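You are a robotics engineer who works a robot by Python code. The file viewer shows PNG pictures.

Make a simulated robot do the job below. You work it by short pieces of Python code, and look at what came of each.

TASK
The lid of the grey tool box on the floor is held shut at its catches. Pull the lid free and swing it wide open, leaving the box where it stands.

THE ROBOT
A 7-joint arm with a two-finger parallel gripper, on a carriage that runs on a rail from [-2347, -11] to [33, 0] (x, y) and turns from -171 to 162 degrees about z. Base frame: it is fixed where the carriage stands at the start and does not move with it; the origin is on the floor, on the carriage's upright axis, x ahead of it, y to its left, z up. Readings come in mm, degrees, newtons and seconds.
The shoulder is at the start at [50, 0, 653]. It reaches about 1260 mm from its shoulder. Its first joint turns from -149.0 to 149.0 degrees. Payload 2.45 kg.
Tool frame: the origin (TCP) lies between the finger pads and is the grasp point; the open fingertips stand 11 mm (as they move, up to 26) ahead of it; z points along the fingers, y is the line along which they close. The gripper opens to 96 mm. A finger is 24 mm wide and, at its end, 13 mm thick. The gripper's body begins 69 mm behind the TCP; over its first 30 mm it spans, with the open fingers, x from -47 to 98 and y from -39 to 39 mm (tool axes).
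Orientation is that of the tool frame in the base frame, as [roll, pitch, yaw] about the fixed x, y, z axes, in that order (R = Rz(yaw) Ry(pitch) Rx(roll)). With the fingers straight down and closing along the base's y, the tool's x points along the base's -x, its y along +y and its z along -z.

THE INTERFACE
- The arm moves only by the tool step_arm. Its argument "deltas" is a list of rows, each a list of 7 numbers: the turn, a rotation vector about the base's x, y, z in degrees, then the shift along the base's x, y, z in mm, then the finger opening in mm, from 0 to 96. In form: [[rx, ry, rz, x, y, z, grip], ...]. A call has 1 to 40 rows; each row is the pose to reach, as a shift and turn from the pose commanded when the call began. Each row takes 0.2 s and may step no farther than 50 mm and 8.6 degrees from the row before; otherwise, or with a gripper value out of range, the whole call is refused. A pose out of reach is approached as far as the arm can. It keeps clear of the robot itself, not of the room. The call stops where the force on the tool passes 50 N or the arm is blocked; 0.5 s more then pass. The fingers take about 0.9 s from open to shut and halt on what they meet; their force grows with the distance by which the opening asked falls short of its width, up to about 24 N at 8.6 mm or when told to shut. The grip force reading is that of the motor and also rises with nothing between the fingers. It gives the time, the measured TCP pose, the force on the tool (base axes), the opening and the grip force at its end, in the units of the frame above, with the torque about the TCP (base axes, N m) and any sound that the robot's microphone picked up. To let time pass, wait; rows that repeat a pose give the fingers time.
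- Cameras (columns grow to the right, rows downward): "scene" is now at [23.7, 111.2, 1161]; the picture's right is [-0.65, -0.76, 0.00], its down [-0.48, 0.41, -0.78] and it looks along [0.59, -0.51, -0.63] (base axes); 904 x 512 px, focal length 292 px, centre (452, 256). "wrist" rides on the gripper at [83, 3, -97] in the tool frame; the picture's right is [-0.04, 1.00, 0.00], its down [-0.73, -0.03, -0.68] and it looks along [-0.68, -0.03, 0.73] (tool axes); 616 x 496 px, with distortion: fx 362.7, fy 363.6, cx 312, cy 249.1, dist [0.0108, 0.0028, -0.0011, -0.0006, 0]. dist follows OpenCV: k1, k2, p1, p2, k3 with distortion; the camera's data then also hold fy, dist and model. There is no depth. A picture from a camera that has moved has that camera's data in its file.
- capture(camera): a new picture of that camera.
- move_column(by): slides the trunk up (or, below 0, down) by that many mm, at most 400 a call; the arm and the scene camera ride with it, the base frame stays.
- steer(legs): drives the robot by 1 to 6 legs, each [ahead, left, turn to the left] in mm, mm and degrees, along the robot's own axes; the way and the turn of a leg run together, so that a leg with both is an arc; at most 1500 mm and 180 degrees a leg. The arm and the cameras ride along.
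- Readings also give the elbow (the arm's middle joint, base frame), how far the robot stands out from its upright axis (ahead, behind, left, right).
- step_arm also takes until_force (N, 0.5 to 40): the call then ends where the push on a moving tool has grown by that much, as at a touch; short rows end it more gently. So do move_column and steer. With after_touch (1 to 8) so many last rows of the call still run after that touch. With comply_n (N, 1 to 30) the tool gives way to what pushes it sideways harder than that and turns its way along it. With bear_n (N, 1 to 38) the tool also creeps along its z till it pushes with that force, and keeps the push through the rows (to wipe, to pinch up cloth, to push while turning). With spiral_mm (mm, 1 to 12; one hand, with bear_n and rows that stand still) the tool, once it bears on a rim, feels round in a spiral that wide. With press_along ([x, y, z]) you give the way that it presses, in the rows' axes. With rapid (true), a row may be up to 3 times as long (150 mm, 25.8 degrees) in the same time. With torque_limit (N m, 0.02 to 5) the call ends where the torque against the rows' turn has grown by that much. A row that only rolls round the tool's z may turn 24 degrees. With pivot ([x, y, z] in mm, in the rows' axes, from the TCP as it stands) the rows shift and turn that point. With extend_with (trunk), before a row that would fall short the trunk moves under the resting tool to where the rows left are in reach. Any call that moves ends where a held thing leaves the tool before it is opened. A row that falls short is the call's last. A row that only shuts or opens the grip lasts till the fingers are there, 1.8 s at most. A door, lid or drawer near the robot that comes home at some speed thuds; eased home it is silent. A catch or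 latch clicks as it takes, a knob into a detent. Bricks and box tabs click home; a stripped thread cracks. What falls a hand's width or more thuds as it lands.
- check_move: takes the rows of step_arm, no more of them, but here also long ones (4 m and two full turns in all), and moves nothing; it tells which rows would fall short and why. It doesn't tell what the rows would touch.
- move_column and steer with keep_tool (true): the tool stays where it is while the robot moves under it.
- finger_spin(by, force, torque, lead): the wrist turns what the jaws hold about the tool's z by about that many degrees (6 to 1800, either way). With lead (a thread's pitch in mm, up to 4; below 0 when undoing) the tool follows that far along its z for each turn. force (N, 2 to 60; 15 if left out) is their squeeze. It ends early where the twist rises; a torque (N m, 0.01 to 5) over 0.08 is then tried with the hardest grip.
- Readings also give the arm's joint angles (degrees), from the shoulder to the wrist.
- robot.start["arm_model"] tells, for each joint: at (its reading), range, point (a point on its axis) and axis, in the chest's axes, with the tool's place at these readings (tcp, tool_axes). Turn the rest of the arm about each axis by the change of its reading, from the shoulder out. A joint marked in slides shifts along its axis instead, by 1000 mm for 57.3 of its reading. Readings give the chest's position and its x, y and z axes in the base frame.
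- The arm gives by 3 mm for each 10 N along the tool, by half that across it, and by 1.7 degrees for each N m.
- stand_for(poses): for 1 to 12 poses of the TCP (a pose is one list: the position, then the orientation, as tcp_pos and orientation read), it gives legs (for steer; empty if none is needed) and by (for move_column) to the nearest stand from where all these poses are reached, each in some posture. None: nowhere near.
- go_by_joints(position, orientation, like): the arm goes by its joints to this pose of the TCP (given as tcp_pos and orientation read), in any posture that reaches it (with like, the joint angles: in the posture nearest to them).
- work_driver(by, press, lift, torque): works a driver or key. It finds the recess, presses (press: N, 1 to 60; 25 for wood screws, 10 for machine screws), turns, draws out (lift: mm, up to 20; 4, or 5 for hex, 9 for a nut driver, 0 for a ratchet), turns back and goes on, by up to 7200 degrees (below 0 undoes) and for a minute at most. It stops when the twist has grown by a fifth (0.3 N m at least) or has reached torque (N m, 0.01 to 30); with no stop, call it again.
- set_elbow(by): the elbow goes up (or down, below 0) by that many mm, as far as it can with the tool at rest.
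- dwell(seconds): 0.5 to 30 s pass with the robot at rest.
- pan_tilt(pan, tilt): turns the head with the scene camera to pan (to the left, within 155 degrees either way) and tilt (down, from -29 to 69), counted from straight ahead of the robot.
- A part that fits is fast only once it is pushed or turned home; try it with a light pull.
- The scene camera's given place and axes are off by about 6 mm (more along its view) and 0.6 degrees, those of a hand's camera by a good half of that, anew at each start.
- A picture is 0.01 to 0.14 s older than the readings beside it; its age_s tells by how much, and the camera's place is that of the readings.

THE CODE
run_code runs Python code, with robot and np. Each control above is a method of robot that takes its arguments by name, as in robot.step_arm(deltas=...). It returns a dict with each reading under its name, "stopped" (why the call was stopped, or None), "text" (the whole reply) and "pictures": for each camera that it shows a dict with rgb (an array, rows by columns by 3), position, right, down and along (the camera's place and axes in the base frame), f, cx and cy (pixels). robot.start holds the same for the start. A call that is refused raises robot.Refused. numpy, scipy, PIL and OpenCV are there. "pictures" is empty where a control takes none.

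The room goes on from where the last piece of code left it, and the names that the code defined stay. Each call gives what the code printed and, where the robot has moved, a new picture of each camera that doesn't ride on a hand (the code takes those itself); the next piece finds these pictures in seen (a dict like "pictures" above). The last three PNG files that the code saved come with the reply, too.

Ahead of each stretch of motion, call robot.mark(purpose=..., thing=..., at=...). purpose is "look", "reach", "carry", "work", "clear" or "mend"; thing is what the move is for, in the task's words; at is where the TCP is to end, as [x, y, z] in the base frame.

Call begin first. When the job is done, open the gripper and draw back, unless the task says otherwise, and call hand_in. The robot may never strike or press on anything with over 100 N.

Request:
begin()

```text
The code runs in /workdir/runs/start0.
time_s: 0.0
tcp_pos: [646.6, -134.2, 504.5]
orientation: [179.9, 0.0, 180.0]
contact_force: [-0.3, 0.9, 0.4]
ft_torque: [-0.01, 0.0, -0.04]
grip_width: 96.2
finger_force: 0.1
joint angles: [12.7, 96.2, 4.9, 3.9, 0.0, -96.2, -12.7]
elbow: [549.5, -112.8, 709.1]
trunk travel left (down, up): [-158.0, 552.0]
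robot x, y, heading: [-1.3, -1.3, -0.4]
stands out: [693.0, 2557.0, 277.0, 219.0]
chest position: [1.0, 0.1, 654.2]
chest axes: [[1.0, 0.0, 0.0], [0.0, 1.0, 0.0], [0.0, 0.0, 1.0]]
head pan, tilt: [-40.5, 38.7]
at 0 s; pictures: scene
```

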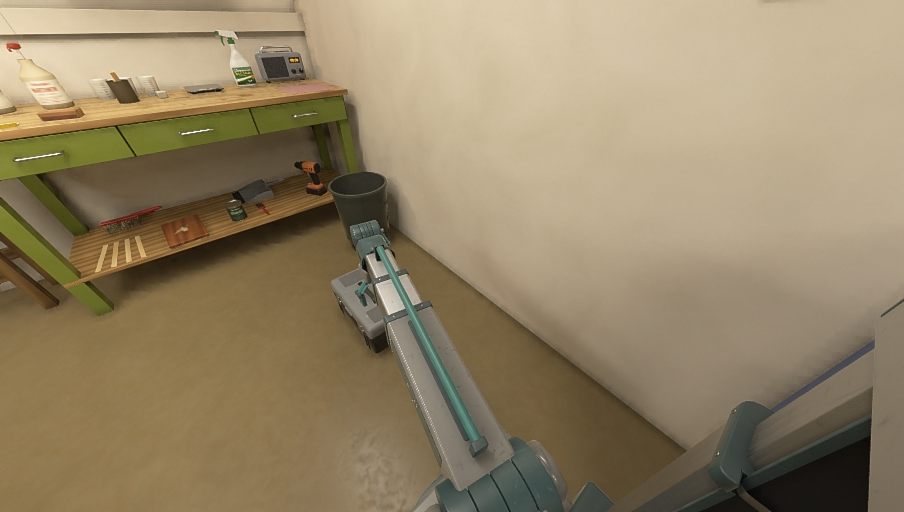

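```python
from PIL import Image
import json
print({k:v for k,v in robot.start.items() if k not in('pictures','text')})
s=robot.capture(camera='scene'); w=robot.capture(camera='wrist')
S0=s['pictures']['scene']; W0=w['pictures']['wrist']
for p in (S0,W0): print({k:v for k,v in p.items() if k!='rgb'})
Image.fromarray(W0['rgb']).resize((1232,992),Image.LANCZOS).save('w0.png')
Image.fromarray(S0['rgb']).crop((300,200,460,380)).resize((960,1080),Image.LANCZOS).save('s0.png')
```

```text
{'stopped': None, 'time_s': 0.0, 'tcp_pos': [646.6, -134.2, 504.5], 'orientation': [179.9, 0.0, 180.0], 'contact_force': [-0.3, 0.9, 0.4], 'ft_torque': [-0.01, 0.0, -0.04], 'grip_width': 96.2, 'finger_force': 0.1, 'joint angles': [12.7, 96.2, 4.9, 3.9, 0.0, -96.2, -12.7], 'elbow': [549.5, -112.8, 709.1], 'trunk travel left (down, up)': [-158.0, 552.0], 'robot x, y, heading': [-1.3, -1.3, -0.4], 'stands out': [693.0, 2557.0, 277.0, 219.0], 'chest position': [1.0, 0.1, 654.2], 'chest axes': [[1.0, 0.0, 0.0], [0.0, 1.0, 0.0], [0.0, 0.0, 1.0]], 'head pan, tilt': [-40.5, 38.7], 'arm_model': {'at': [12.72, 96.23, 4.91, 3.93, 0.0, -96.23, -12.71], 'range': [[-147.0, 147.0], [38.0, 138.0], [0.0, 17.0], [0.0, 17.0], [-164.0, 164.0], [-115.0, 115.0], [-172.0, 172.0]], 'point': [[50.0, 0.0, -130.0], [50.0, 0.0, 0.0], [462.8, -93.1, 46.2], [548.7, -112.5, 55.8], [548.7, -112.5, 55.8], [645.6, -134.4, 66.7], [645.6, -134.4, 1.7]], 'axis': [[0.0, 0.0, -1.0], [-0.2201, -0.9755, 0.0], [0.9697, -0.2188, 0.1085], [0.9697, -0.2188, 0.1085], [0.9697, -0.2188, 0.1085], [-0.2201, -0.9755, 0.0], [0.0, 0.0, -1.0]], 'slides': [False, False, True, True, False, False, False], 'tcp': [645.6, -134.4, -149.9], 'tool_axes': [[-1.0, 0.0001, 0.0], [0.0001, 1.0, 0.0], [0.0, 0.0, -1.0]]}}
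{'position': array([  23.7,  111.2, 1161. ]), 'right': array([-0.6499, -0.76  ,  0.    ]), 'down': array([-0.4753,  0.4065, -0.7803]), 'along': array([ 0.593 , -0.5071, -0.6254]), 'f': 292.4, 'cx': 452.0, 'cy': 256.0, 'age_s': 0.043}
{'position': array([ 562.9, -130.7,  599.2]), 'right': array([3.930e-02, 9.992e-01, 4.000e-04]), 'down': array([ 0.7336, -0.0291,  0.679 ]), 'along': array([ 0.6784, -0.0264, -0.7342]), 'f': 362.7, 'cx': 312.0, 'cy': 249.1, 'fy': 363.6, 'dist': array([ 0.0108,  0.0028, -0.0011, -0.0006,  0.    ]), 'model': 'radial', 'age_s': 0.034}
at 0 s; pictures: w0.png, s0.png
```

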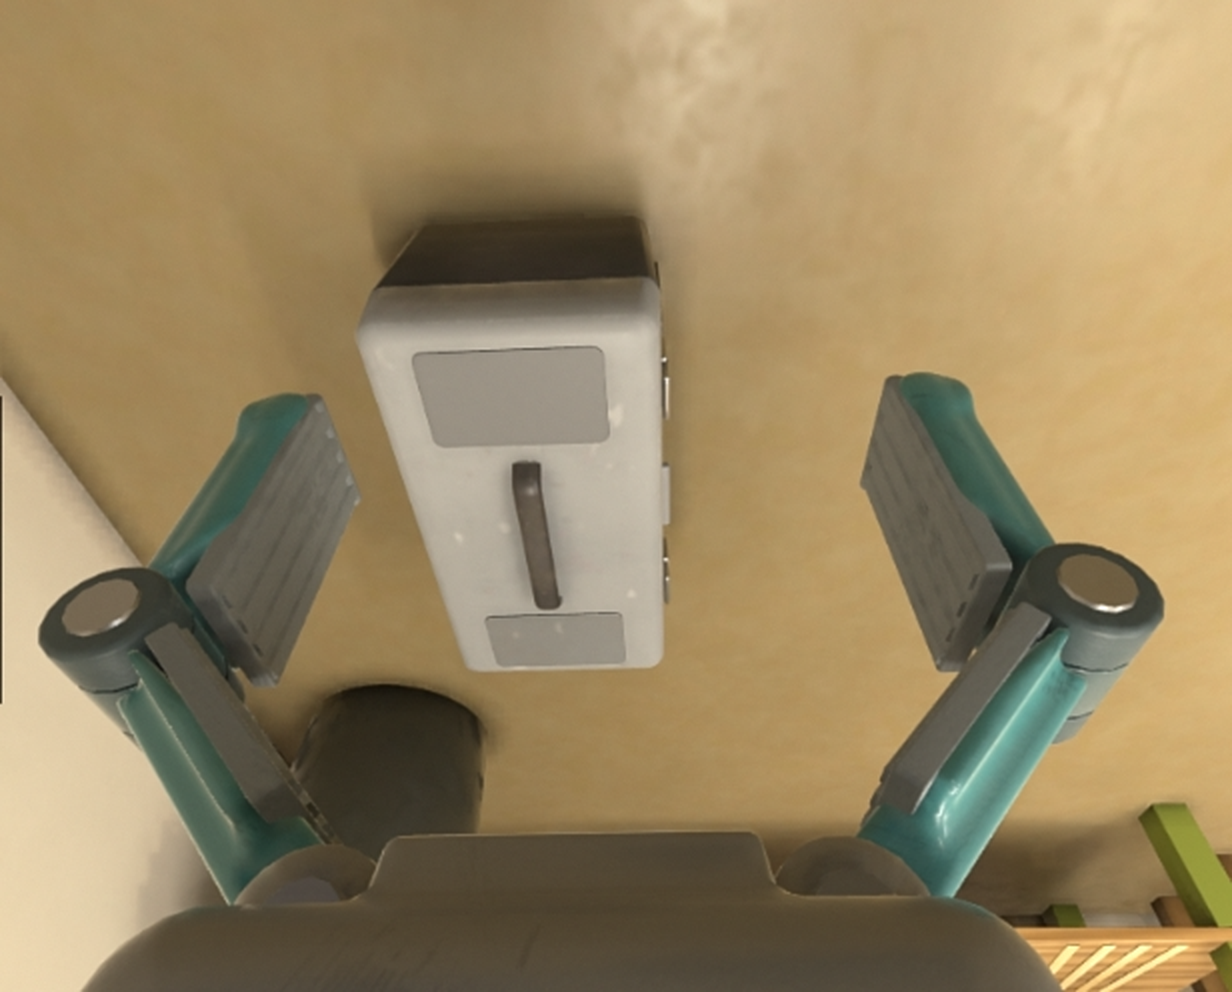

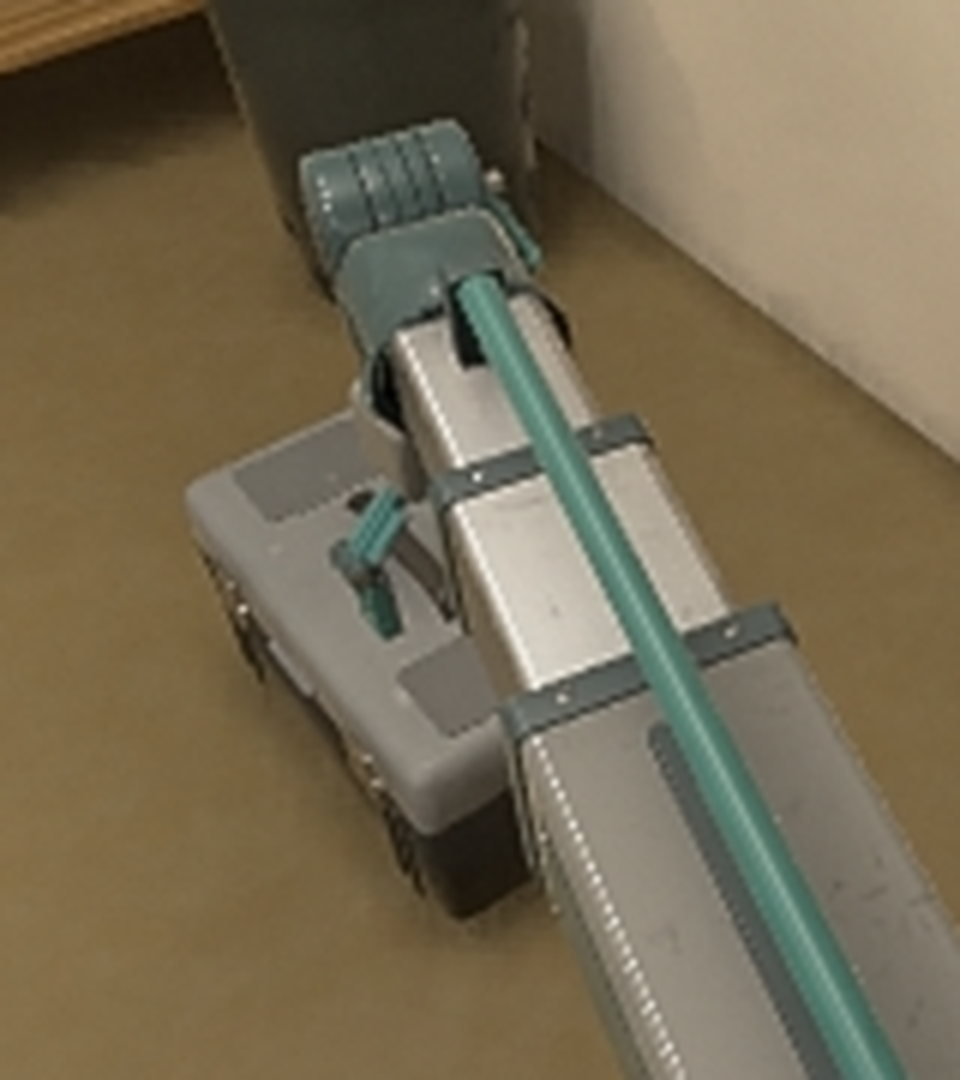

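```python
import cv2
def ray(p,u,v):
    if 'dist' in p:
        K=np.array([[p['f'],0,p['cx']],[0,p['fy'],p['cy']],[0,0,1]])
        x,y=cv2.undistortPoints(np.array([[[u,v]]],float),K,np.array(p['dist']))[0,0]
    else: x,y=(u-p['cx'])/p['f'],(v-p['cy'])/p['f']
    d=x*np.array(p['right'])+y*np.array(p['down'])+np.array(p['along'])
    return np.array(p['position'],float),d/np.linalg.norm(d)
def onz(p,u,v,z):
    o,d=ray(p,u,v); return o+d*(z-o[2])/d[2]
def tri(*obs):
    A=np.zeros((3,3));b=np.zeros(3);rs=[ray(*o) for o in obs]
    for o,d in rs:
        M=np.eye(3)-np.outer(d,d);A+=M;b+=M@o
    X=np.linalg.solve(A,b)
    return X.round(1),[round(float(np.linalg.norm(np.cross(X-o,d))),1) for o,d in rs]
def proj(p,X):
    q=np.array(X,float)-p['position']; x,y,z=q@p['right'],q@p['down'],q@p['along']
    if 'dist' in p:
        K=np.array([[p['f'],0,p['cx']],[0,p['fy'],p['cy']],[0,0,1]])
        return cv2.projectPoints(np.array([[x,y,z]]),np.zeros(3),np.zeros(3),K,np.array(p['dist']))[0][0,0]
    return np.array([p['cx']+p['f']*x/z,p['cy']+p['f']*y/z])
def crop(p,box,k,name):
    Image.fromarray(p['rgb']).crop(box).resize(((box[2]-box[0])*k,(box[3]-box[1])*k),Image.BICUBIC).save(name)
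sc=lambda x,y:(S0,300+x/6,200+y/6)
wc=lambda x,y:(W0,x/2,y/2)
print('near front top',tri(sc(415,778),wc(655,322)))
print('far front top',tri(sc(190,490),wc(660,664)))
print('near front seam',tri(sc(428,835),wc(652,280)))
print('near front bottom',tri(sc(462,918),wc(642,217)), onz(*sc(462,918),0),onz(*wc(642,217),0),onz(*wc(422,226),0))
print('panel',tri(sc(397,677),wc(608,441)),tri(sc(447,737),wc(604,347)),tri(sc(272,522),wc(623,613)),tri(sc(230,472),wc(625,661)))
print('handle far',tri(sc(355,497),wc(548,605)))
crop(W0,(240,120,360,345),5,'w0.png')
crop(S0,(325,270,395,360),12,'s0.png')
```

```text
near front top (array([ 799.5, -116.6,  184.5]), [5.2, 5.2])
far front top (array([1205.7, -118. ,  159.6]), [0.3, 0.3])
near front seam (array([ 803.8, -116.2,  117.2]), [5.4, 5.4])
near front bottom (array([ 796.8, -121.2,   20. ]), [5.0, 5.0]) [ 814.13859038 -121.60317599    0.        ] [ 801.45622352 -124.89950953    0.        ] [ 802.04009981 -308.30505994    0.        ]
panel (array([ 919.5, -156.1,  150.3]), [2.8, 2.8]) (array([ 815.2, -149.9,  186.2]), [5.2, 5.2]) (array([1136.1, -154.7,  148.6]), [1.7, 1.7]) (array([1222.4, -155.6,  144. ]), [0.4, 0.4])
handle far (array([1164.8, -234.3,  109.7]), [1.1, 1.1])
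at 0 s; pictures: w0.png, s0.png
```

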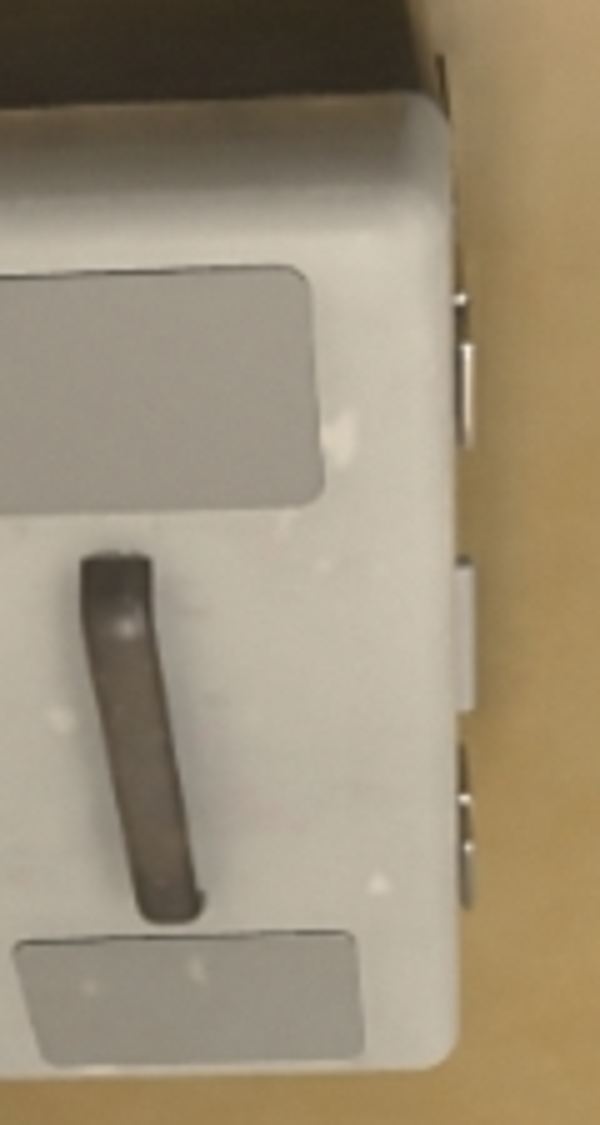

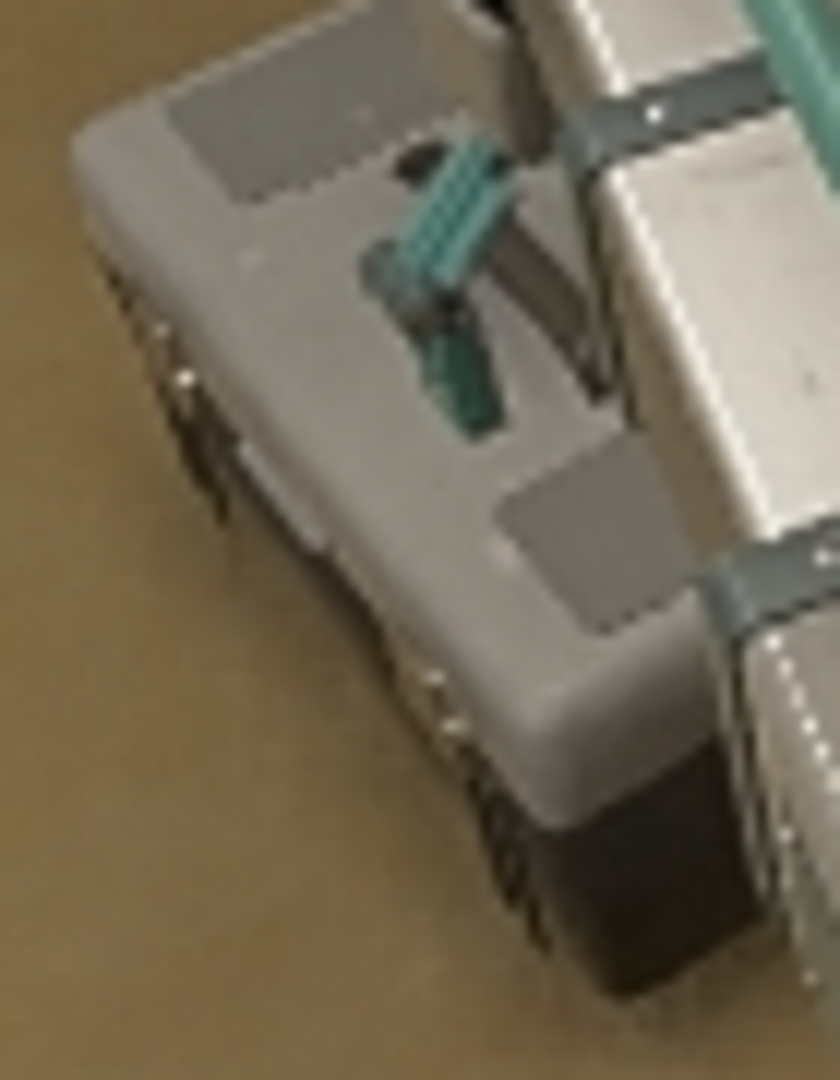

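```python
from scipy.spatial.transform import Rotation as Rot, Slerp
from scipy.optimize import least_squares
np.set_printoptions(precision=1,suppress=True,linewidth=150)
print('wall',onz(S0,400,230,0),onz(S0,685,447,0),'bucket',onz(W0,195,343,0))
AM=robot.start['arm_model']
def fk(q):
    P=np.array(AM['tcp'],float);R=np.array(AM['tool_axes'],float).T
    for i in range(6,-1,-1):
        d=q[i]-AM['at'][i];ax=np.array(AM['axis'][i]);pt=np.array(AM['point'][i])
        if AM['slides'][i]: P=P+ax*d*1000/57.3
        else:
            r=Rot.from_rotvec(ax*np.radians(d)).as_matrix();P=pt+r@(P-pt);R=r@R
    return P,R
def ik(P,R,q0,cz):
    ex=lambda x:[x[0],x[1],x[2],x[2],x[3],x[4],x[5]]
    def f(x):
        p,r=fk(ex(x));return np.r_[p+[1,0,cz]-P,Rot.from_matrix(r@R.T).as_rotvec()*300]
    s=least_squares(f,q0);return s.x
Rx=lambda t:Rot.from_euler('x',t,degrees=True).as_matrix()
def Rg(a,top=True):
    a=np.radians(a);z=np.array([np.sin(a),0,-np.cos(a)]);y=np.array([0,-1. if top else 1.,0]);return np.c_[np.cross(y,z),y,z]
H=np.array([1000,-312,125.]);G=np.array([1000,-216,200.])
for a,top in((30,False),(45,True),(52,True)):
  for cz in (654,504):
    q=np.array([15,75,12,20,-30,155 if top else -25.]);print(a,top,cz)
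    for t in (0,20,40,60,80,100,110,120):
        P=H+Rx(t)@(G-H);R=Rx(t)@Rg(a,top);q=ik(P,R,q,cz);print('  ',t,q,'wrist',P-216.6*R[:,2])
```

```text
wall [1591.5 -740.9    0. ] [-217.  -755.3    0. ] bucket [1479.1 -511.7    0. ]
30 False 654
   0 [ 14.4  72.9  12.8  10.3 -44.2 -20. ] wrist [ 891.7 -216.   387.6]
   20 [ 20.3  74.5  13.5  33.4 -55.2 -29.7] wrist [ 891.7 -311.6  404.6]
   40 [ 25.8  74.1  14.7  51.  -67.6 -32.5] wrist [ 891.7 -407.2  387.9]
   60 [ 30.3  72.1  16.1  66.3 -79.4 -31. ] wrist [ 891.7 -491.4  339.4]
   80 [ 33.4  68.9  17.7  80.9 -89.7 -26.4] wrist [ 891.7 -553.9  265.1]
   100 [ 34.9  64.9  19.3  96.  -97.7 -19.3] wrist [ 891.7 -587.3  173.9]
   110 [  35.1   62.8   19.9  103.9 -100.9  -15. ] wrist [ 891.7 -591.6  125.4]
   120 [  34.9   60.6   20.5  112.2 -103.3  -10.4] wrist [ 891.7 -587.4   76.8]
30 False 504
   0 [ 14.4  82.4  11.9   8.9 -53.5 -17.9] wrist [ 891.7 -216.   387.6]
   20 [ 20.3  83.7  12.7  30.4 -63.  -24. ] wrist [ 891.7 -311.6  404.6]
   40 [ 25.8  82.9  13.8  48.6 -73.3 -25.4] wrist [ 891.7 -407.2  387.9]
   60 [ 30.3  80.4  15.1  65.1 -82.8 -23.3] wrist [ 891.7 -491.4  339.4]
   80 [ 33.4  76.7  16.5  80.9 -90.9 -18.7] wrist [ 891.7 -553.9  265.1]
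   100 [ 34.9  72.2  17.7  96.9 -96.9 -12. ] wrist [ 891.7 -587.3  173.9]
   110 [ 35.1  69.8  18.2 105.1 -99.1  -8.2] wrist [ 891.7 -591.6  125.4]
   120 [  34.9   67.4   18.7  113.5 -100.6   -4. ] wrist [ 891.7 -587.4   76.8]
45 True 654
   0 [ 15.2  70.   12.   23.3 -27.9 148.3] wrist [ 846.8 -216.   353.2]
   20 [ 20.6  71.7  12.5  46.6 -40.9 139.8] wrist [ 846.8 -299.8  372.2]
   40 [ 25.8  71.7  13.5  62.3 -54.1 140.2] wrist [ 846.8 -385.1  361.5]
   60 [ 30.1  70.2  14.8  75.5 -66.  144.6] wrist [ 846.8 -461.6  322.2]
   80 [ 33.2  67.4  16.3  88.1 -76.  151.3] wrist [ 846.8 -520.   259.2]
   100 [ 34.8  63.9  17.7 101.1 -83.7 159.8] wrist [ 846.8 -553.4  179.9]
   110 [ 35.1  62.   18.4 107.8 -86.6 164.5] wrist [ 846.8 -559.2  137.2]
   120 [ 35.   60.1  19.  114.8 -88.8 169.4] wrist [ 846.8 -557.6   94.1]
45 True 504
   0 [ 15.2  79.6  10.8  17.9 -37.  154.7] wrist [ 846.8 -216.   353.2]
   20 [ 20.6  81.2  11.5  39.9 -47.8 149.2] wrist [ 846.8 -299.8  372.2]
   40 [ 25.8  80.8  12.5  57.  -58.7 149.7] wrist [ 846.8 -385.1  361.5]
   60 [ 30.1  78.8  13.7  72.  -68.5 153.6] wrist [ 846.8 -461.6  322.2]
   80 [ 33.2  75.6  14.9  86.1 -76.4 159.7] wrist [ 846.8 -520.   259.2]
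   100 [ 34.8  71.5  16.1 100.1 -82.3 167.3] wrist [ 846.8 -553.4  179.9]
   110 [ 35.1  69.3  16.6 107.3 -84.3 171.5] wrist [ 846.8 -559.2  137.2]
   120 [ 35.   67.1  17.  114.5 -85.8 175.8] wrist [ 846.8 -557.6   94.1]
52 True 654
   0 [ 15.5  68.3  11.7  35.8 -21.1 136.4] wrist [ 829.3 -216.   333.4]
   20 [ 20.6  70.1  12.2  56.1 -34.9 131.6] wrist [ 829.3 -293.1  353.6]
   40 [ 25.6  70.4  13.1  69.3 -48.2 134.9] wrist [ 829.3 -372.4  346.3]
   60 [ 29.7  69.1  14.3  80.8 -59.9 141.4] wrist [ 829.3 -444.4  312.3]
   80 [ 32.7  66.7  15.7  92.1 -69.5 149.5] wrist [ 829.3 -500.5  255.7]
   100 [ 34.5  63.5  17.  103.8 -76.9 158.8] wrist [ 829.3 -533.9  183.4]
   110 [ 34.8  61.7  17.7 110.  -79.7 163.9] wrist [ 829.3 -540.6  143.9]
   120 [ 34.8  59.9  18.2 116.3 -81.8 169. ] wrist [ 829.3 -540.4  104. ]
52 True 504
   0 [ 15.5  78.1  10.5  25.3 -29.5 147.9] wrist [ 829.3 -216.   333.4]
   20 [ 20.6  79.8  11.   46.5 -40.9 143.8] wrist [ 829.3 -293.1  353.6]
   40 [ 25.6  79.6  12.   62.2 -52.  146. ] wrist [ 829.3 -372.4  346.3]
   60 [ 29.7  77.9  13.1  76.  -61.6 151.2] wrist [ 829.3 -444.4  312.3]
   80 [ 32.7  75.   14.3  89.  -69.4 158.3] wrist [ 829.3 -500.5  255.7]
   100 [ 34.5  71.2  15.4 101.9 -75.2 166.6] wrist [ 829.3 -533.9  183.4]
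   110 [ 34.8  69.2  15.9 108.5 -77.2 171.1] wrist [ 829.3 -540.6  143.9]
   120 [ 34.8  67.1  16.3 115.2 -78.7 175.7] wrist [ 829.3 -540.4  104. ]
at 0 s; pictures: none, as the robot has not moved
```

```python
def show(r):
    for k in ('stopped','time_s','tcp_pos','orientation','contact_force','ft_torque','grip_width','finger_force','joint angles'): print(k,r.get(k),end=' | ')
    print([ (k,r[k]) for k in r if 'sound' in k or 'heard' in k])
robot.mark(purpose='reach',thing='lid of the grey tool box',at=[647,-134,352])
r=robot.move_column(by=-153);print(r['text'])
S1=robot.capture(camera='scene')['pictures']['scene'];W1=robot.capture(camera='wrist')['pictures']['wrist']
crop(W1,(0,0,616,496),2,'w1.png')
crop(S1,(300,190,460,370),6,'s1.png')
```

```text
time_s: 2.4
tcp_pos: [644.1, -135.2, 351.6]
orientation: [179.9, 0.0, 180.0]
contact_force: [0.3, 0.1, 0.0]
ft_torque: [0.01, 0.01, 0.05]
grip_width: 96.2
finger_force: 0.2
joint angles: [12.8, 96.2, 4.9, 3.9, 0.0, -96.2, -12.7]
elbow: [549.7, -113.5, 556.5]
trunk travel left (down, up): [-5.0, 705.0]
robot x, y, heading: [-1.3, -1.3, -0.4]
stands out: [693.0, 2557.0, 277.0, 218.0]
chest position: [0.3, 0.2, 500.7]
chest axes: [[1.0, 0.0, 0.0], [0.0, 1.0, 0.0], [0.0, 0.0, 1.0]]
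head pan, tilt: [-40.5, 38.7]
at 2 s; pictures: scene, w1.png, s1.png
```

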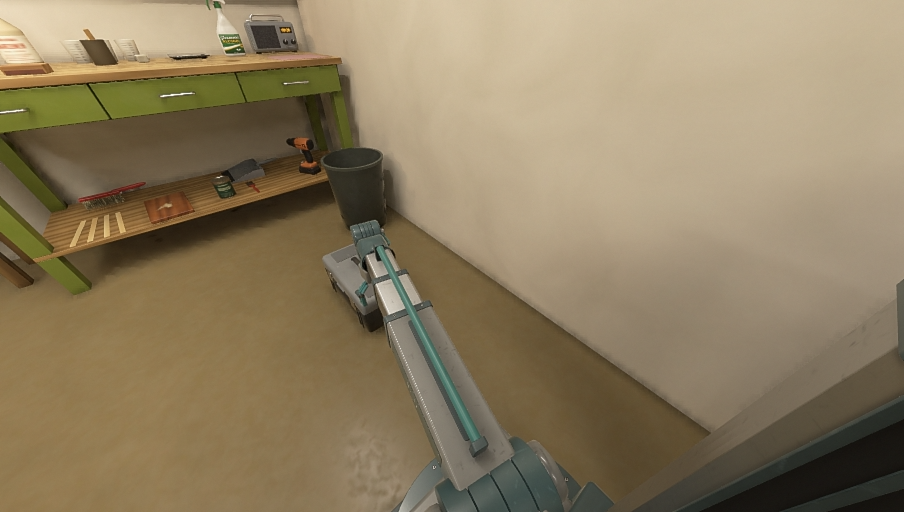

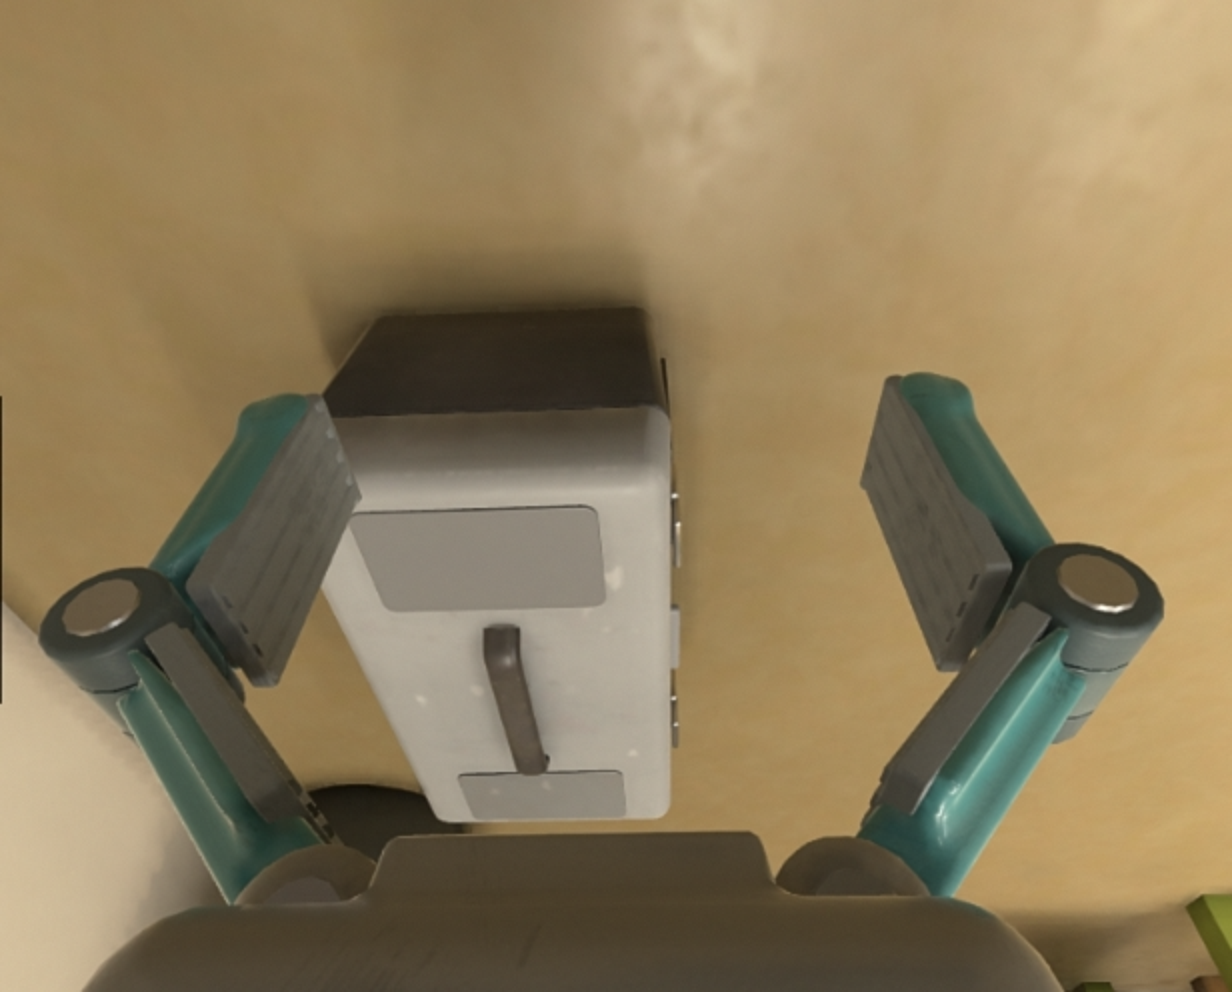

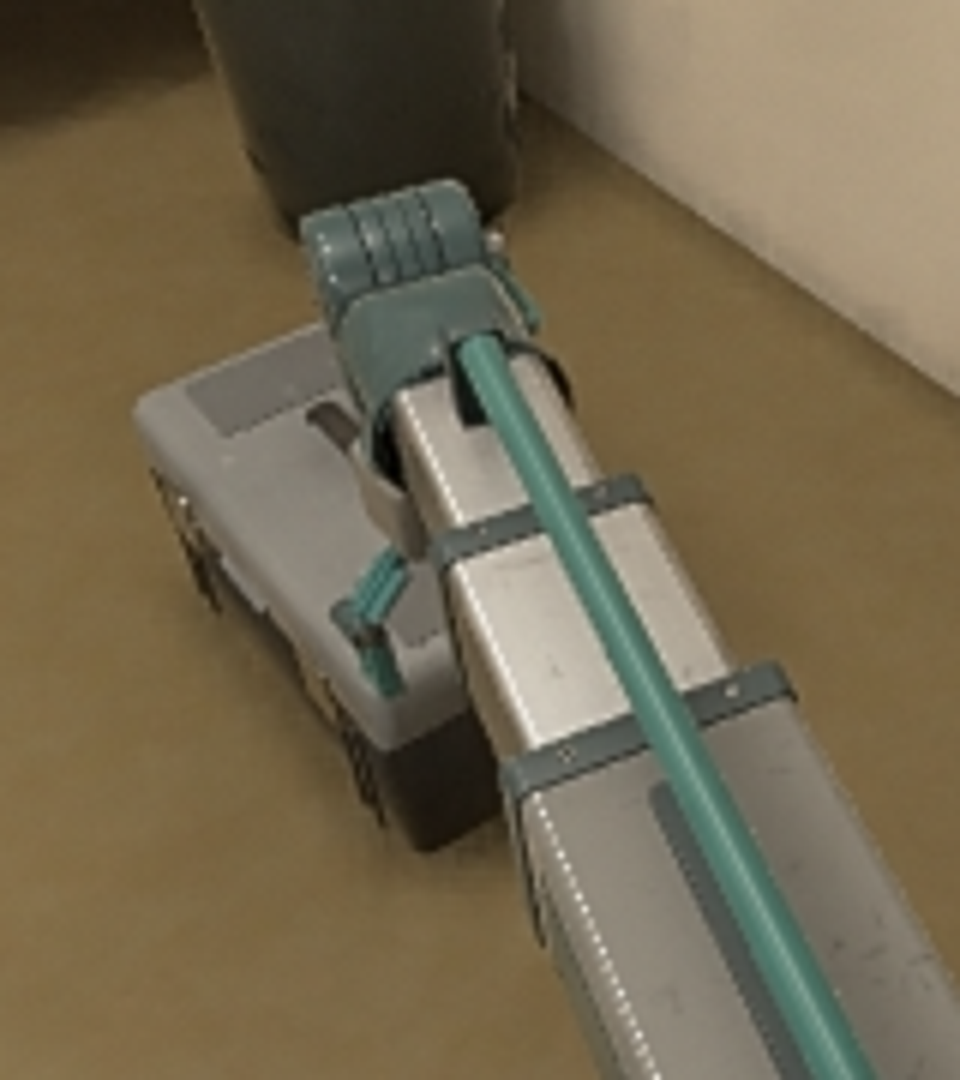

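```python
w1=lambda x,y:(W1,x/2,y/2)
print(W1['position'],W1['along']*1000)
for n,a,b in [('spot',(459,537),(420,695)),('spot2',(631,594),(633,752)),('spot3',(616,415),(614,577)),('spot4',(559,627),(546,786)),
 ('handle foot',(526,461),(502,626)),('handle foot L',(512,464),(484,629)),('handle foot R',(540,462),(519,627)),('handle far top',(548,609),(535,774)),
 ('lip near',(669,465),(679,607)),('lip far',(669,523),(679,667)),
 ('seam front',(640,277),(645,405)),('bottom front',(635,216),(636,307)),('bottom back',(424,225),(380,317)),
 ('panel nf',(598,346),(590,506)),('panel fb',(440,446),(392,611)),('far back',(470,669),(440,820))]:
    print(n,tri(wc(*a),w1(*b)))
crop(W0,(235,215,345,340),8,'w0.png');crop(W1,(220,295,345,415),8,'w1.png')
```

```text
[ 562.5 -131.4  447.7] [ 679.2  -28.  -733.4]
spot (array([ 993. , -287.1,  175. ]), [1.5, 1.5])
spot2 (array([1066.9, -144.6,  180.1]), [0.6, 0.6])
spot3 (array([ 868.7, -148.9,  181.3]), [0.6, 0.6])
spot4 (array([1101.4, -212.5,  188.3]), [0.8, 0.8])
handle foot (array([ 904.7, -217. ,  185.6]), [0.3, 0.3])
handle foot L (array([ 907. , -227.8,  185.7]), [0.4, 0.4])
handle foot R (array([ 905.9, -206.9,  185.7]), [0.5, 0.5])
handle far top (array([1064.1, -216.7,  197.1]), [0.3, 0.3])
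lip near (array([ 958.1, -108.9,  132.1]), [0.8, 0.8])
lip far (array([1020.2, -108.8,  138.6]), [0.5, 0.5])
seam front (array([ 793.1, -129. ,  125.1]), [0.6, 0.6])
bottom front (array([ 796. , -132. ,   11.1]), [1.3, 1.3])
bottom back (array([ 796.4, -303.1,   12. ]), [0.2, 0.2])
panel nf (array([ 810.2, -157.9,  185.3]), [0.7, 0.7])
panel fb (array([ 887.7, -277.5,  186.2]), [0.4, 0.4])
far back (array([1175.8, -310.9,  180.5]), [1.7, 1.7])
at 2 s; pictures: w0.png, w1.png
```

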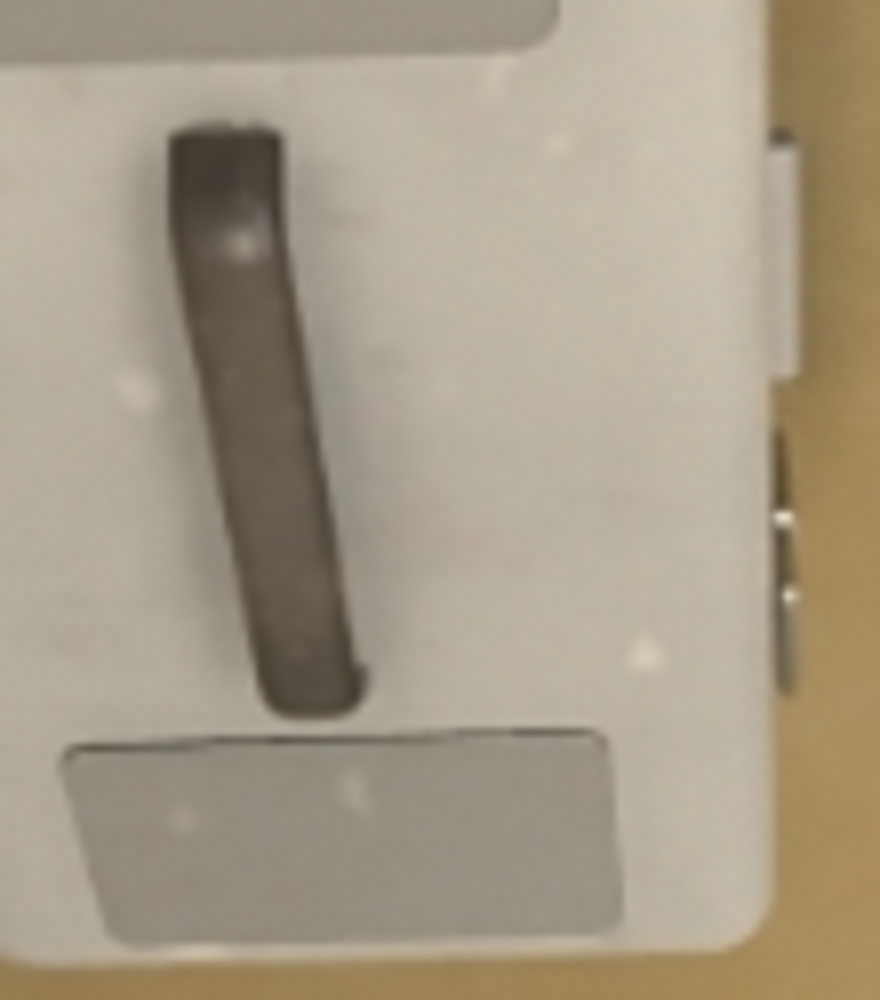

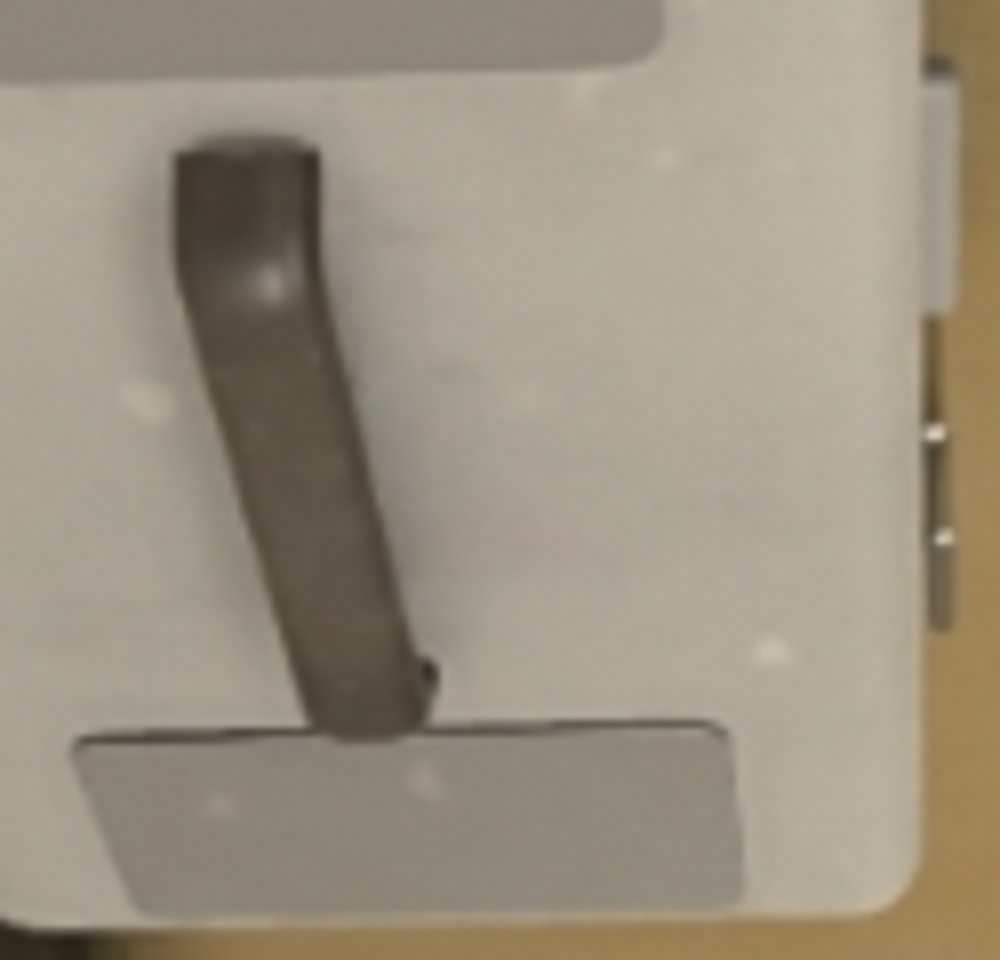

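```python
def pose(r): return np.array(r['tcp_pos'],float),Rot.from_euler('xyz',r['orientation'],degrees=True).as_matrix()
def row(P0,R0,P,R,g): return [*map(float,Rot.from_matrix(R@R0.T).as_rotvec(degrees=True)),*map(float,P-P0),float(g)]
def line(P0,R0,P,R,g0,g1,n):
    e=np.array(row(P0,R0,np.array(P,float),R,g1));out=[]
    for i in range(1,n+1):
        t=i/n;s=t*t*(3-2*t);out.append([*map(float,e[:6]*s),float(g0+(g1-g0)*s)])
    return out
A=38
P0,R0=pose(r);Pp=np.array([925,-217,256.])
rows=line(P0,R0,Pp,Rg(A),96,52,12)
print(robot.check_move(deltas=rows)['text'])
robot.mark(purpose='reach',thing='lid of the grey tool box',at=Pp.tolist())
r=robot.step_arm(deltas=rows);show(r)
S2=robot.capture(camera='scene')['pictures']['scene'];W2=robot.capture(camera='wrist')['pictures']['wrist']
crop(W2,(0,0,616,496),2,'w2.png');crop(S2,(300,190,460,370),6,'s2.png')
```

```text
every row is in reach
Traceback (most recent call last):
  File "code6", line 14, in <module>
    r=robot.step_arm(deltas=rows);show(r)
Refused: row 2 steps farther than a row can; nothing moved
at 2 s; pictures: scene
```

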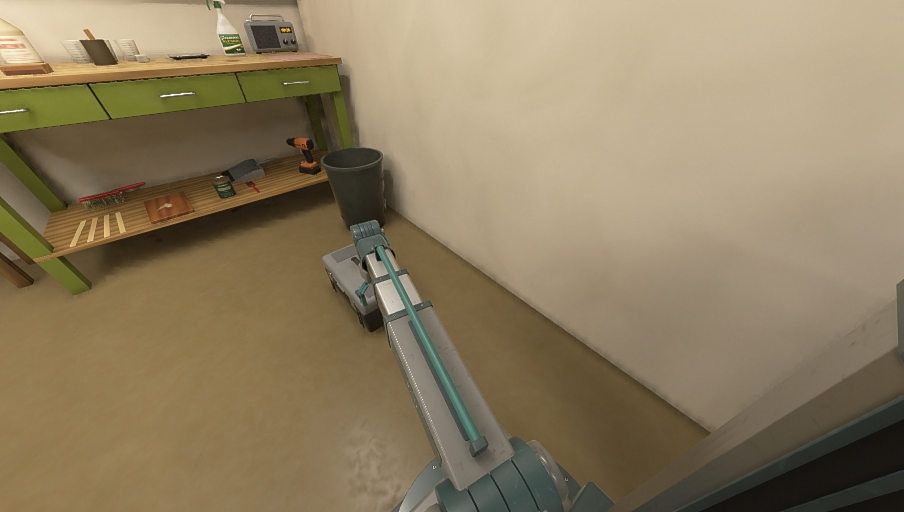

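```python
RG=Rg(A,False)
rows=line(P0,R0,Pp,RG,96,52,12);print(np.array(rows[-1]))
robot.mark(purpose='reach',thing='lid of the grey tool box',at=Pp.tolist())
r=robot.step_arm(deltas=rows);show(r)
S2=robot.capture(camera='scene')['pictures']['scene'];W2=robot.capture(camera='wrist')['pictures']['wrist']
crop(W2,(0,0,616,496),2,'w2.png');crop(S2,(300,190,460,370),6,'s2.png')
```

```text
[ -0.1 -38.   -0.  280.9 -81.8 -95.6  52. ]
stopped None | time_s 5.3 | tcp_pos [926.9, -217.1, 256.2] | orientation [180.0, 37.8, -179.9] | contact_force [0.0, -0.1, -0.4] | ft_torque [0.0, 0.03, 0.01] | grip_width 52.8 | finger_force 0.0 | joint angles [16.2, 84.5, 9.6, 8.7, 13.4, -48.6, -22.0] | []
at 5 s; pictures: scene, w2.png, s2.png
```

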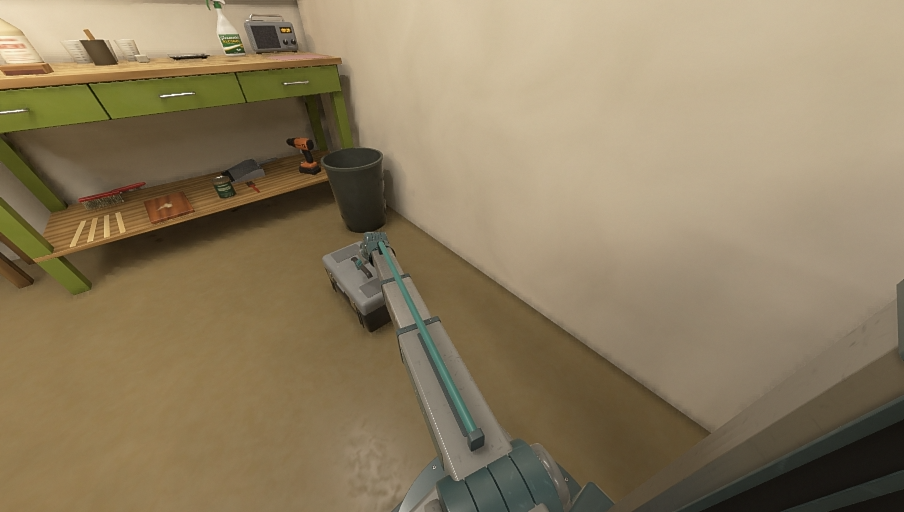

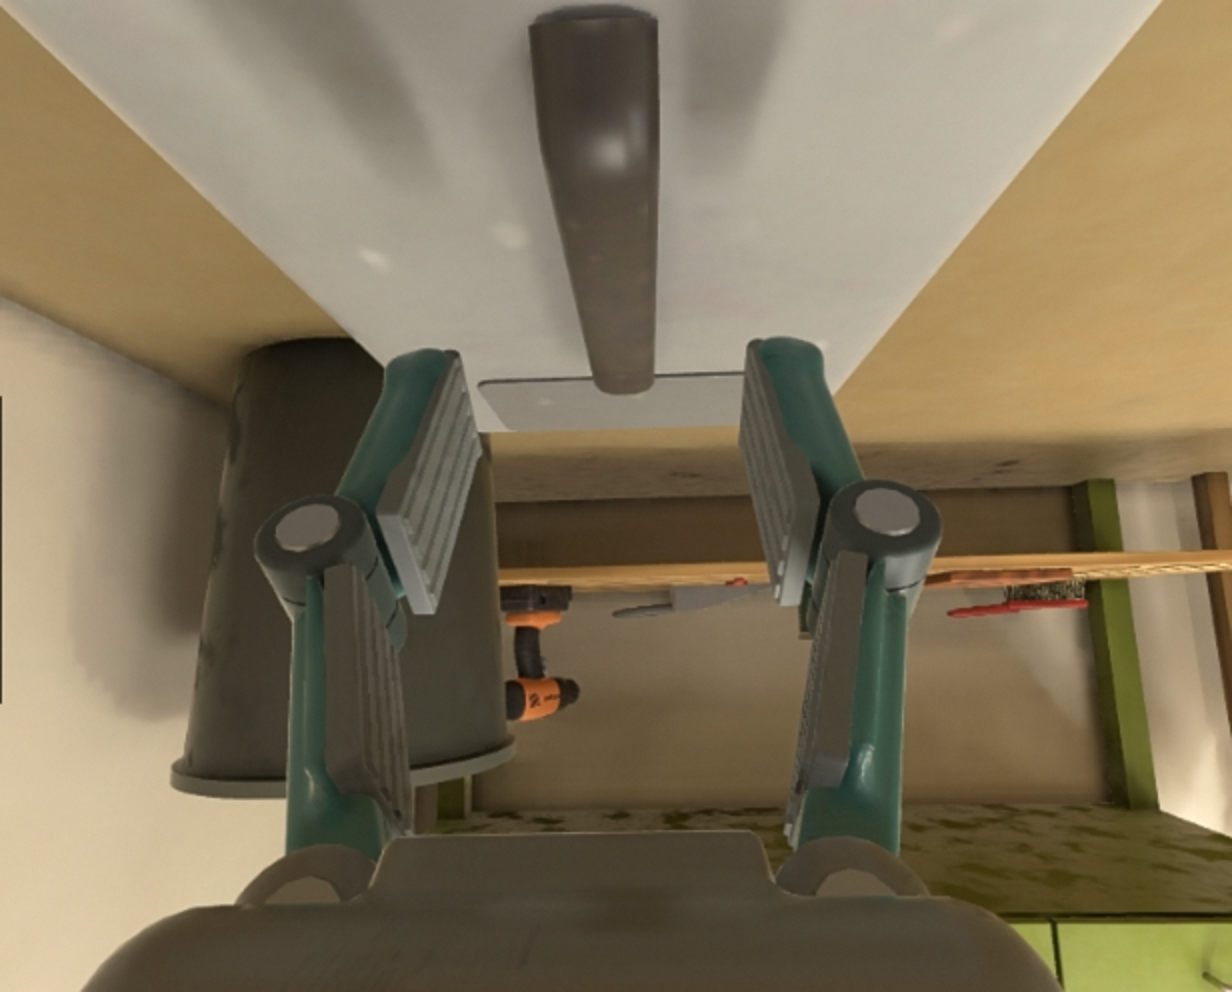

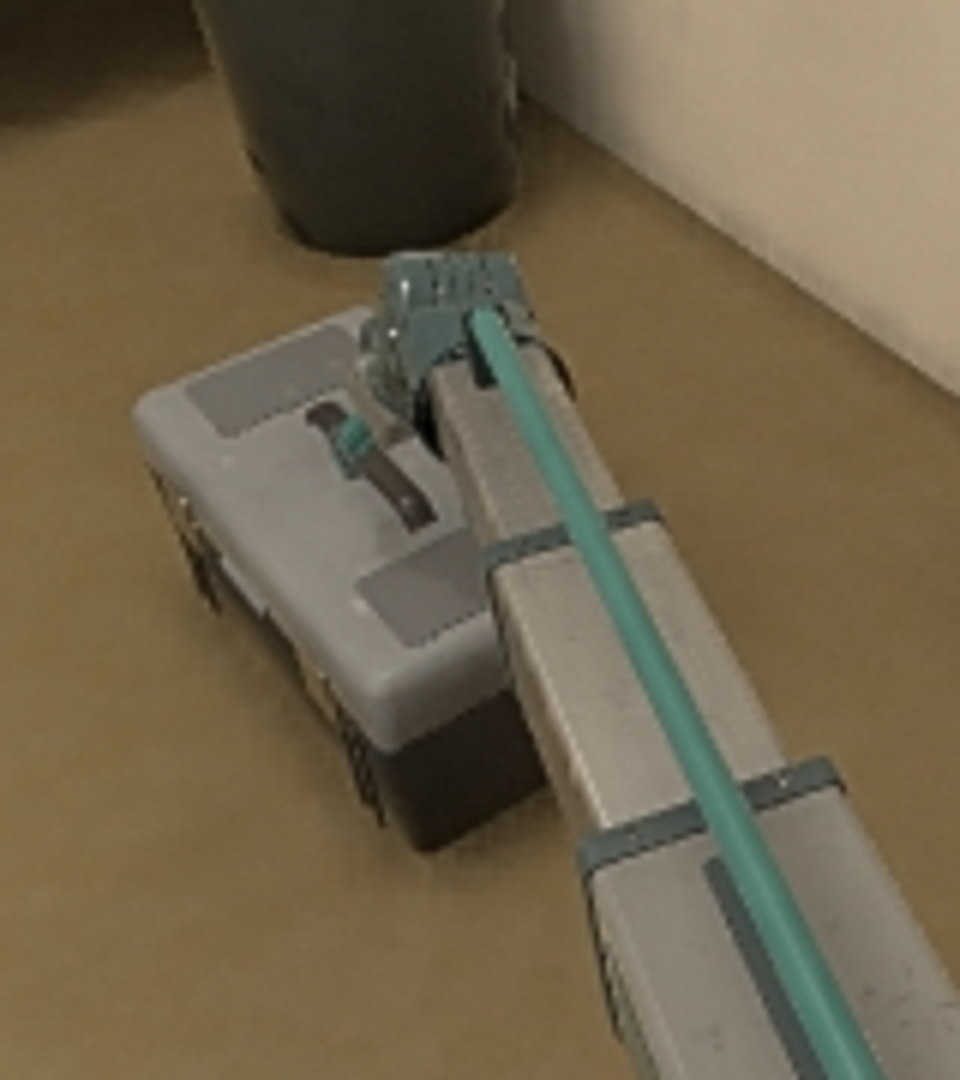

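```python
w2=lambda x,y:(W2,x/2,y/2)
c0=lambda x,y:(W0,235+x/8,215+y/8); c1=lambda x,y:(W1,220+x/8,295+y/8)
print('spot',tri(wc(459,537),w1(420,695),w2(373,259)))
print('spot b',tri(c0(138,392),c1(148,402),w2(510,235)))
print('spot2',tri(c0(645,655),c1(772,652),w2(820,345)))
print('foot L',tri(c0(169,135),c1(175,153),w2(529,26)),'R',tri(c0(282,130),c1(319,152),w2(658,18)))
print('far panel',tri(c0(62,750),c1(74,742),w2(479,383)))
print('far top',tri(c0(315,718),c1(368,742),w2(624,394)))
# bar edges as lines along x
for z in (195,200,205,210):
    print(z,'W0',onz(*c0(205,400),z),onz(*c0(312,400),z),'W1',onz(*c1(228,450),z),onz(*c1(360,450),z),'W2',onz(*w2(562,250),z),onz(*w2(658,250),z),onz(*w2(587,360),z),onz(*w2(656,360),z))
for z in (172,177):
    print('lid edges',onz(*w2(0,5),z),onz(*w2(345,332),z),onz(*w2(1162,0),z),onz(*w2(835,392),z))
print('seam back',onz(*wc(376,290),127), onz(*wc(357,332),172))
```

```text
spot (array([ 986.9, -285. ,  180.5]), [1.6, 2.0, 1.0])
spot b (array([ 978.7, -245.4,  180.9]), [0.9, 0.6, 0.5])
spot2 (array([1065.4, -144.4,  181.1]), [0.6, 1.0, 0.6])
foot L (array([ 909.4, -229. ,  182.8]), [1.1, 0.5, 0.9]) R (array([ 909.4, -207.5,  182.7]), [0.9, 0.9, 0.9])
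far panel (array([1092.8, -279.8,  182.2]), [0.6, 0.7, 0.3])
far top (array([1064.7, -217.9,  197.5]), [1.5, 0.8, 0.7])
195 W0 [ 967.3 -227.7  195. ] [ 968.1 -206.6  195. ] W1 [ 971.6 -229.6  195. ] [ 972.4 -208.5  195. ] W2 [ 960.6 -230.2  195. ] [ 962.2 -207.6  195. ] [1034.1 -230.1  195. ] [1036.2 -207.   195. ]
200 W0 [ 962.3 -226.5  200. ] [ 963.1 -205.7  200. ] W1 [ 963.5 -227.7  200. ] [ 964.3 -207.   200. ] W2 [ 951.3 -229.2  200. ] [ 952.8 -208.   200. ] [1020.5 -229.1  200. ] [1022.5 -207.3  200. ]
205 W0 [ 957.3 -225.3  205. ] [ 958.1 -204.7  205. ] W1 [ 955.4 -225.8  205. ] [ 956.2 -205.4  205. ] W2 [ 942.  -228.2  205. ] [ 943.5 -208.3  205. ] [1007.  -228.2  205. ] [1008.8 -207.7  205. ]
210 W0 [ 952.3 -224.1  210. ] [ 953.1 -203.8  210. ] W1 [ 947.3 -223.8  210. ] [ 948.1 -203.9  210. ] W2 [ 932.8 -227.2  210. ] [ 934.1 -208.6  210. ] [ 993.4 -227.2  210. ] [ 995.2 -208.1  210. ]
lid edges [ 912.6 -323.2  172. ] [1058.7 -322.9  172. ] [ 922.  -115.9  172. ] [1152.8 -115.4  172. ]
lid edges [ 907.5 -318.1  177. ] [1046.9 -317.8  177. ] [ 916.5 -120.4  177. ] [1136.7 -119.9  177. ]
seam back [ 794.9 -313.1  127. ] [ 801.7 -316.4  172. ]
at 5 s; pictures: none, as the robot has not moved
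```

```python
P0,R0=pose(r);Pg=np.array([955,-218.2,211.])
H=np.array([955,-319,127.])
print(robot.check_move(deltas=[row(P0,R0,H+Rx(t)@(Pg-H),Rx(t)@RG,20) for t in range(0,136,5)])['text'])
rows=line(P0,R0,Pg,RG,52,44,6)
robot.mark(purpose='reach',thing='lid of the grey tool box',at=Pg.tolist())
r=robot.step_arm(deltas=rows,until_force=8);show(r)
if not r['stopped']:
    r=robot.step_arm(deltas=[[0,0,0,0,0,0,0]]);show(r)
S3=robot.capture(camera='scene')['pictures']['scene'];W3=robot.capture(camera='wrist')['pictures']['wrist']
crop(W3,(0,0,616,496),2,'w3.png');crop(S3,(300,190,460,370),6,'s3.png')
```

```text
would fall short: row 26, 27, 28 (row 26: joint 3, 4 at its end (1 is at the shoulder); short by 12.0 mm and 5.0 degrees; no clear posture reaches the last pose from here; it does with the tool turned by [0.0, 21.0, -21.0] degrees about the base axes; with extend_with the robot looks for a place from which the rows are in reach)
stopped None | time_s 8.1 | tcp_pos [956.0, -218.2, 211.1] | orientation [-179.6, 38.1, 180.0] | contact_force [0.0, -0.4, -0.8] | ft_torque [-0.03, 0.04, -0.01] | grip_width 42.7 | finger_force 0.2 | joint angles [15.7, 81.5, 10.5, 9.6, 13.3, -45.2, -21.8] | []
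stopped None | time_s 8.9 | tcp_pos [955.7, -216.3, 210.3] | orientation [180.0, 38.0, -180.0] | contact_force [0.9, 4.4, 0.1] | ft_torque [-0.08, -0.01, -0.1] | grip_width 21.9 | finger_force 23.7 | joint angles [15.6, 81.5, 10.5, 9.6, 13.5, -45.2, -22.0] | []
at 9 s; pictures: scene, w3.png, s3.png
```

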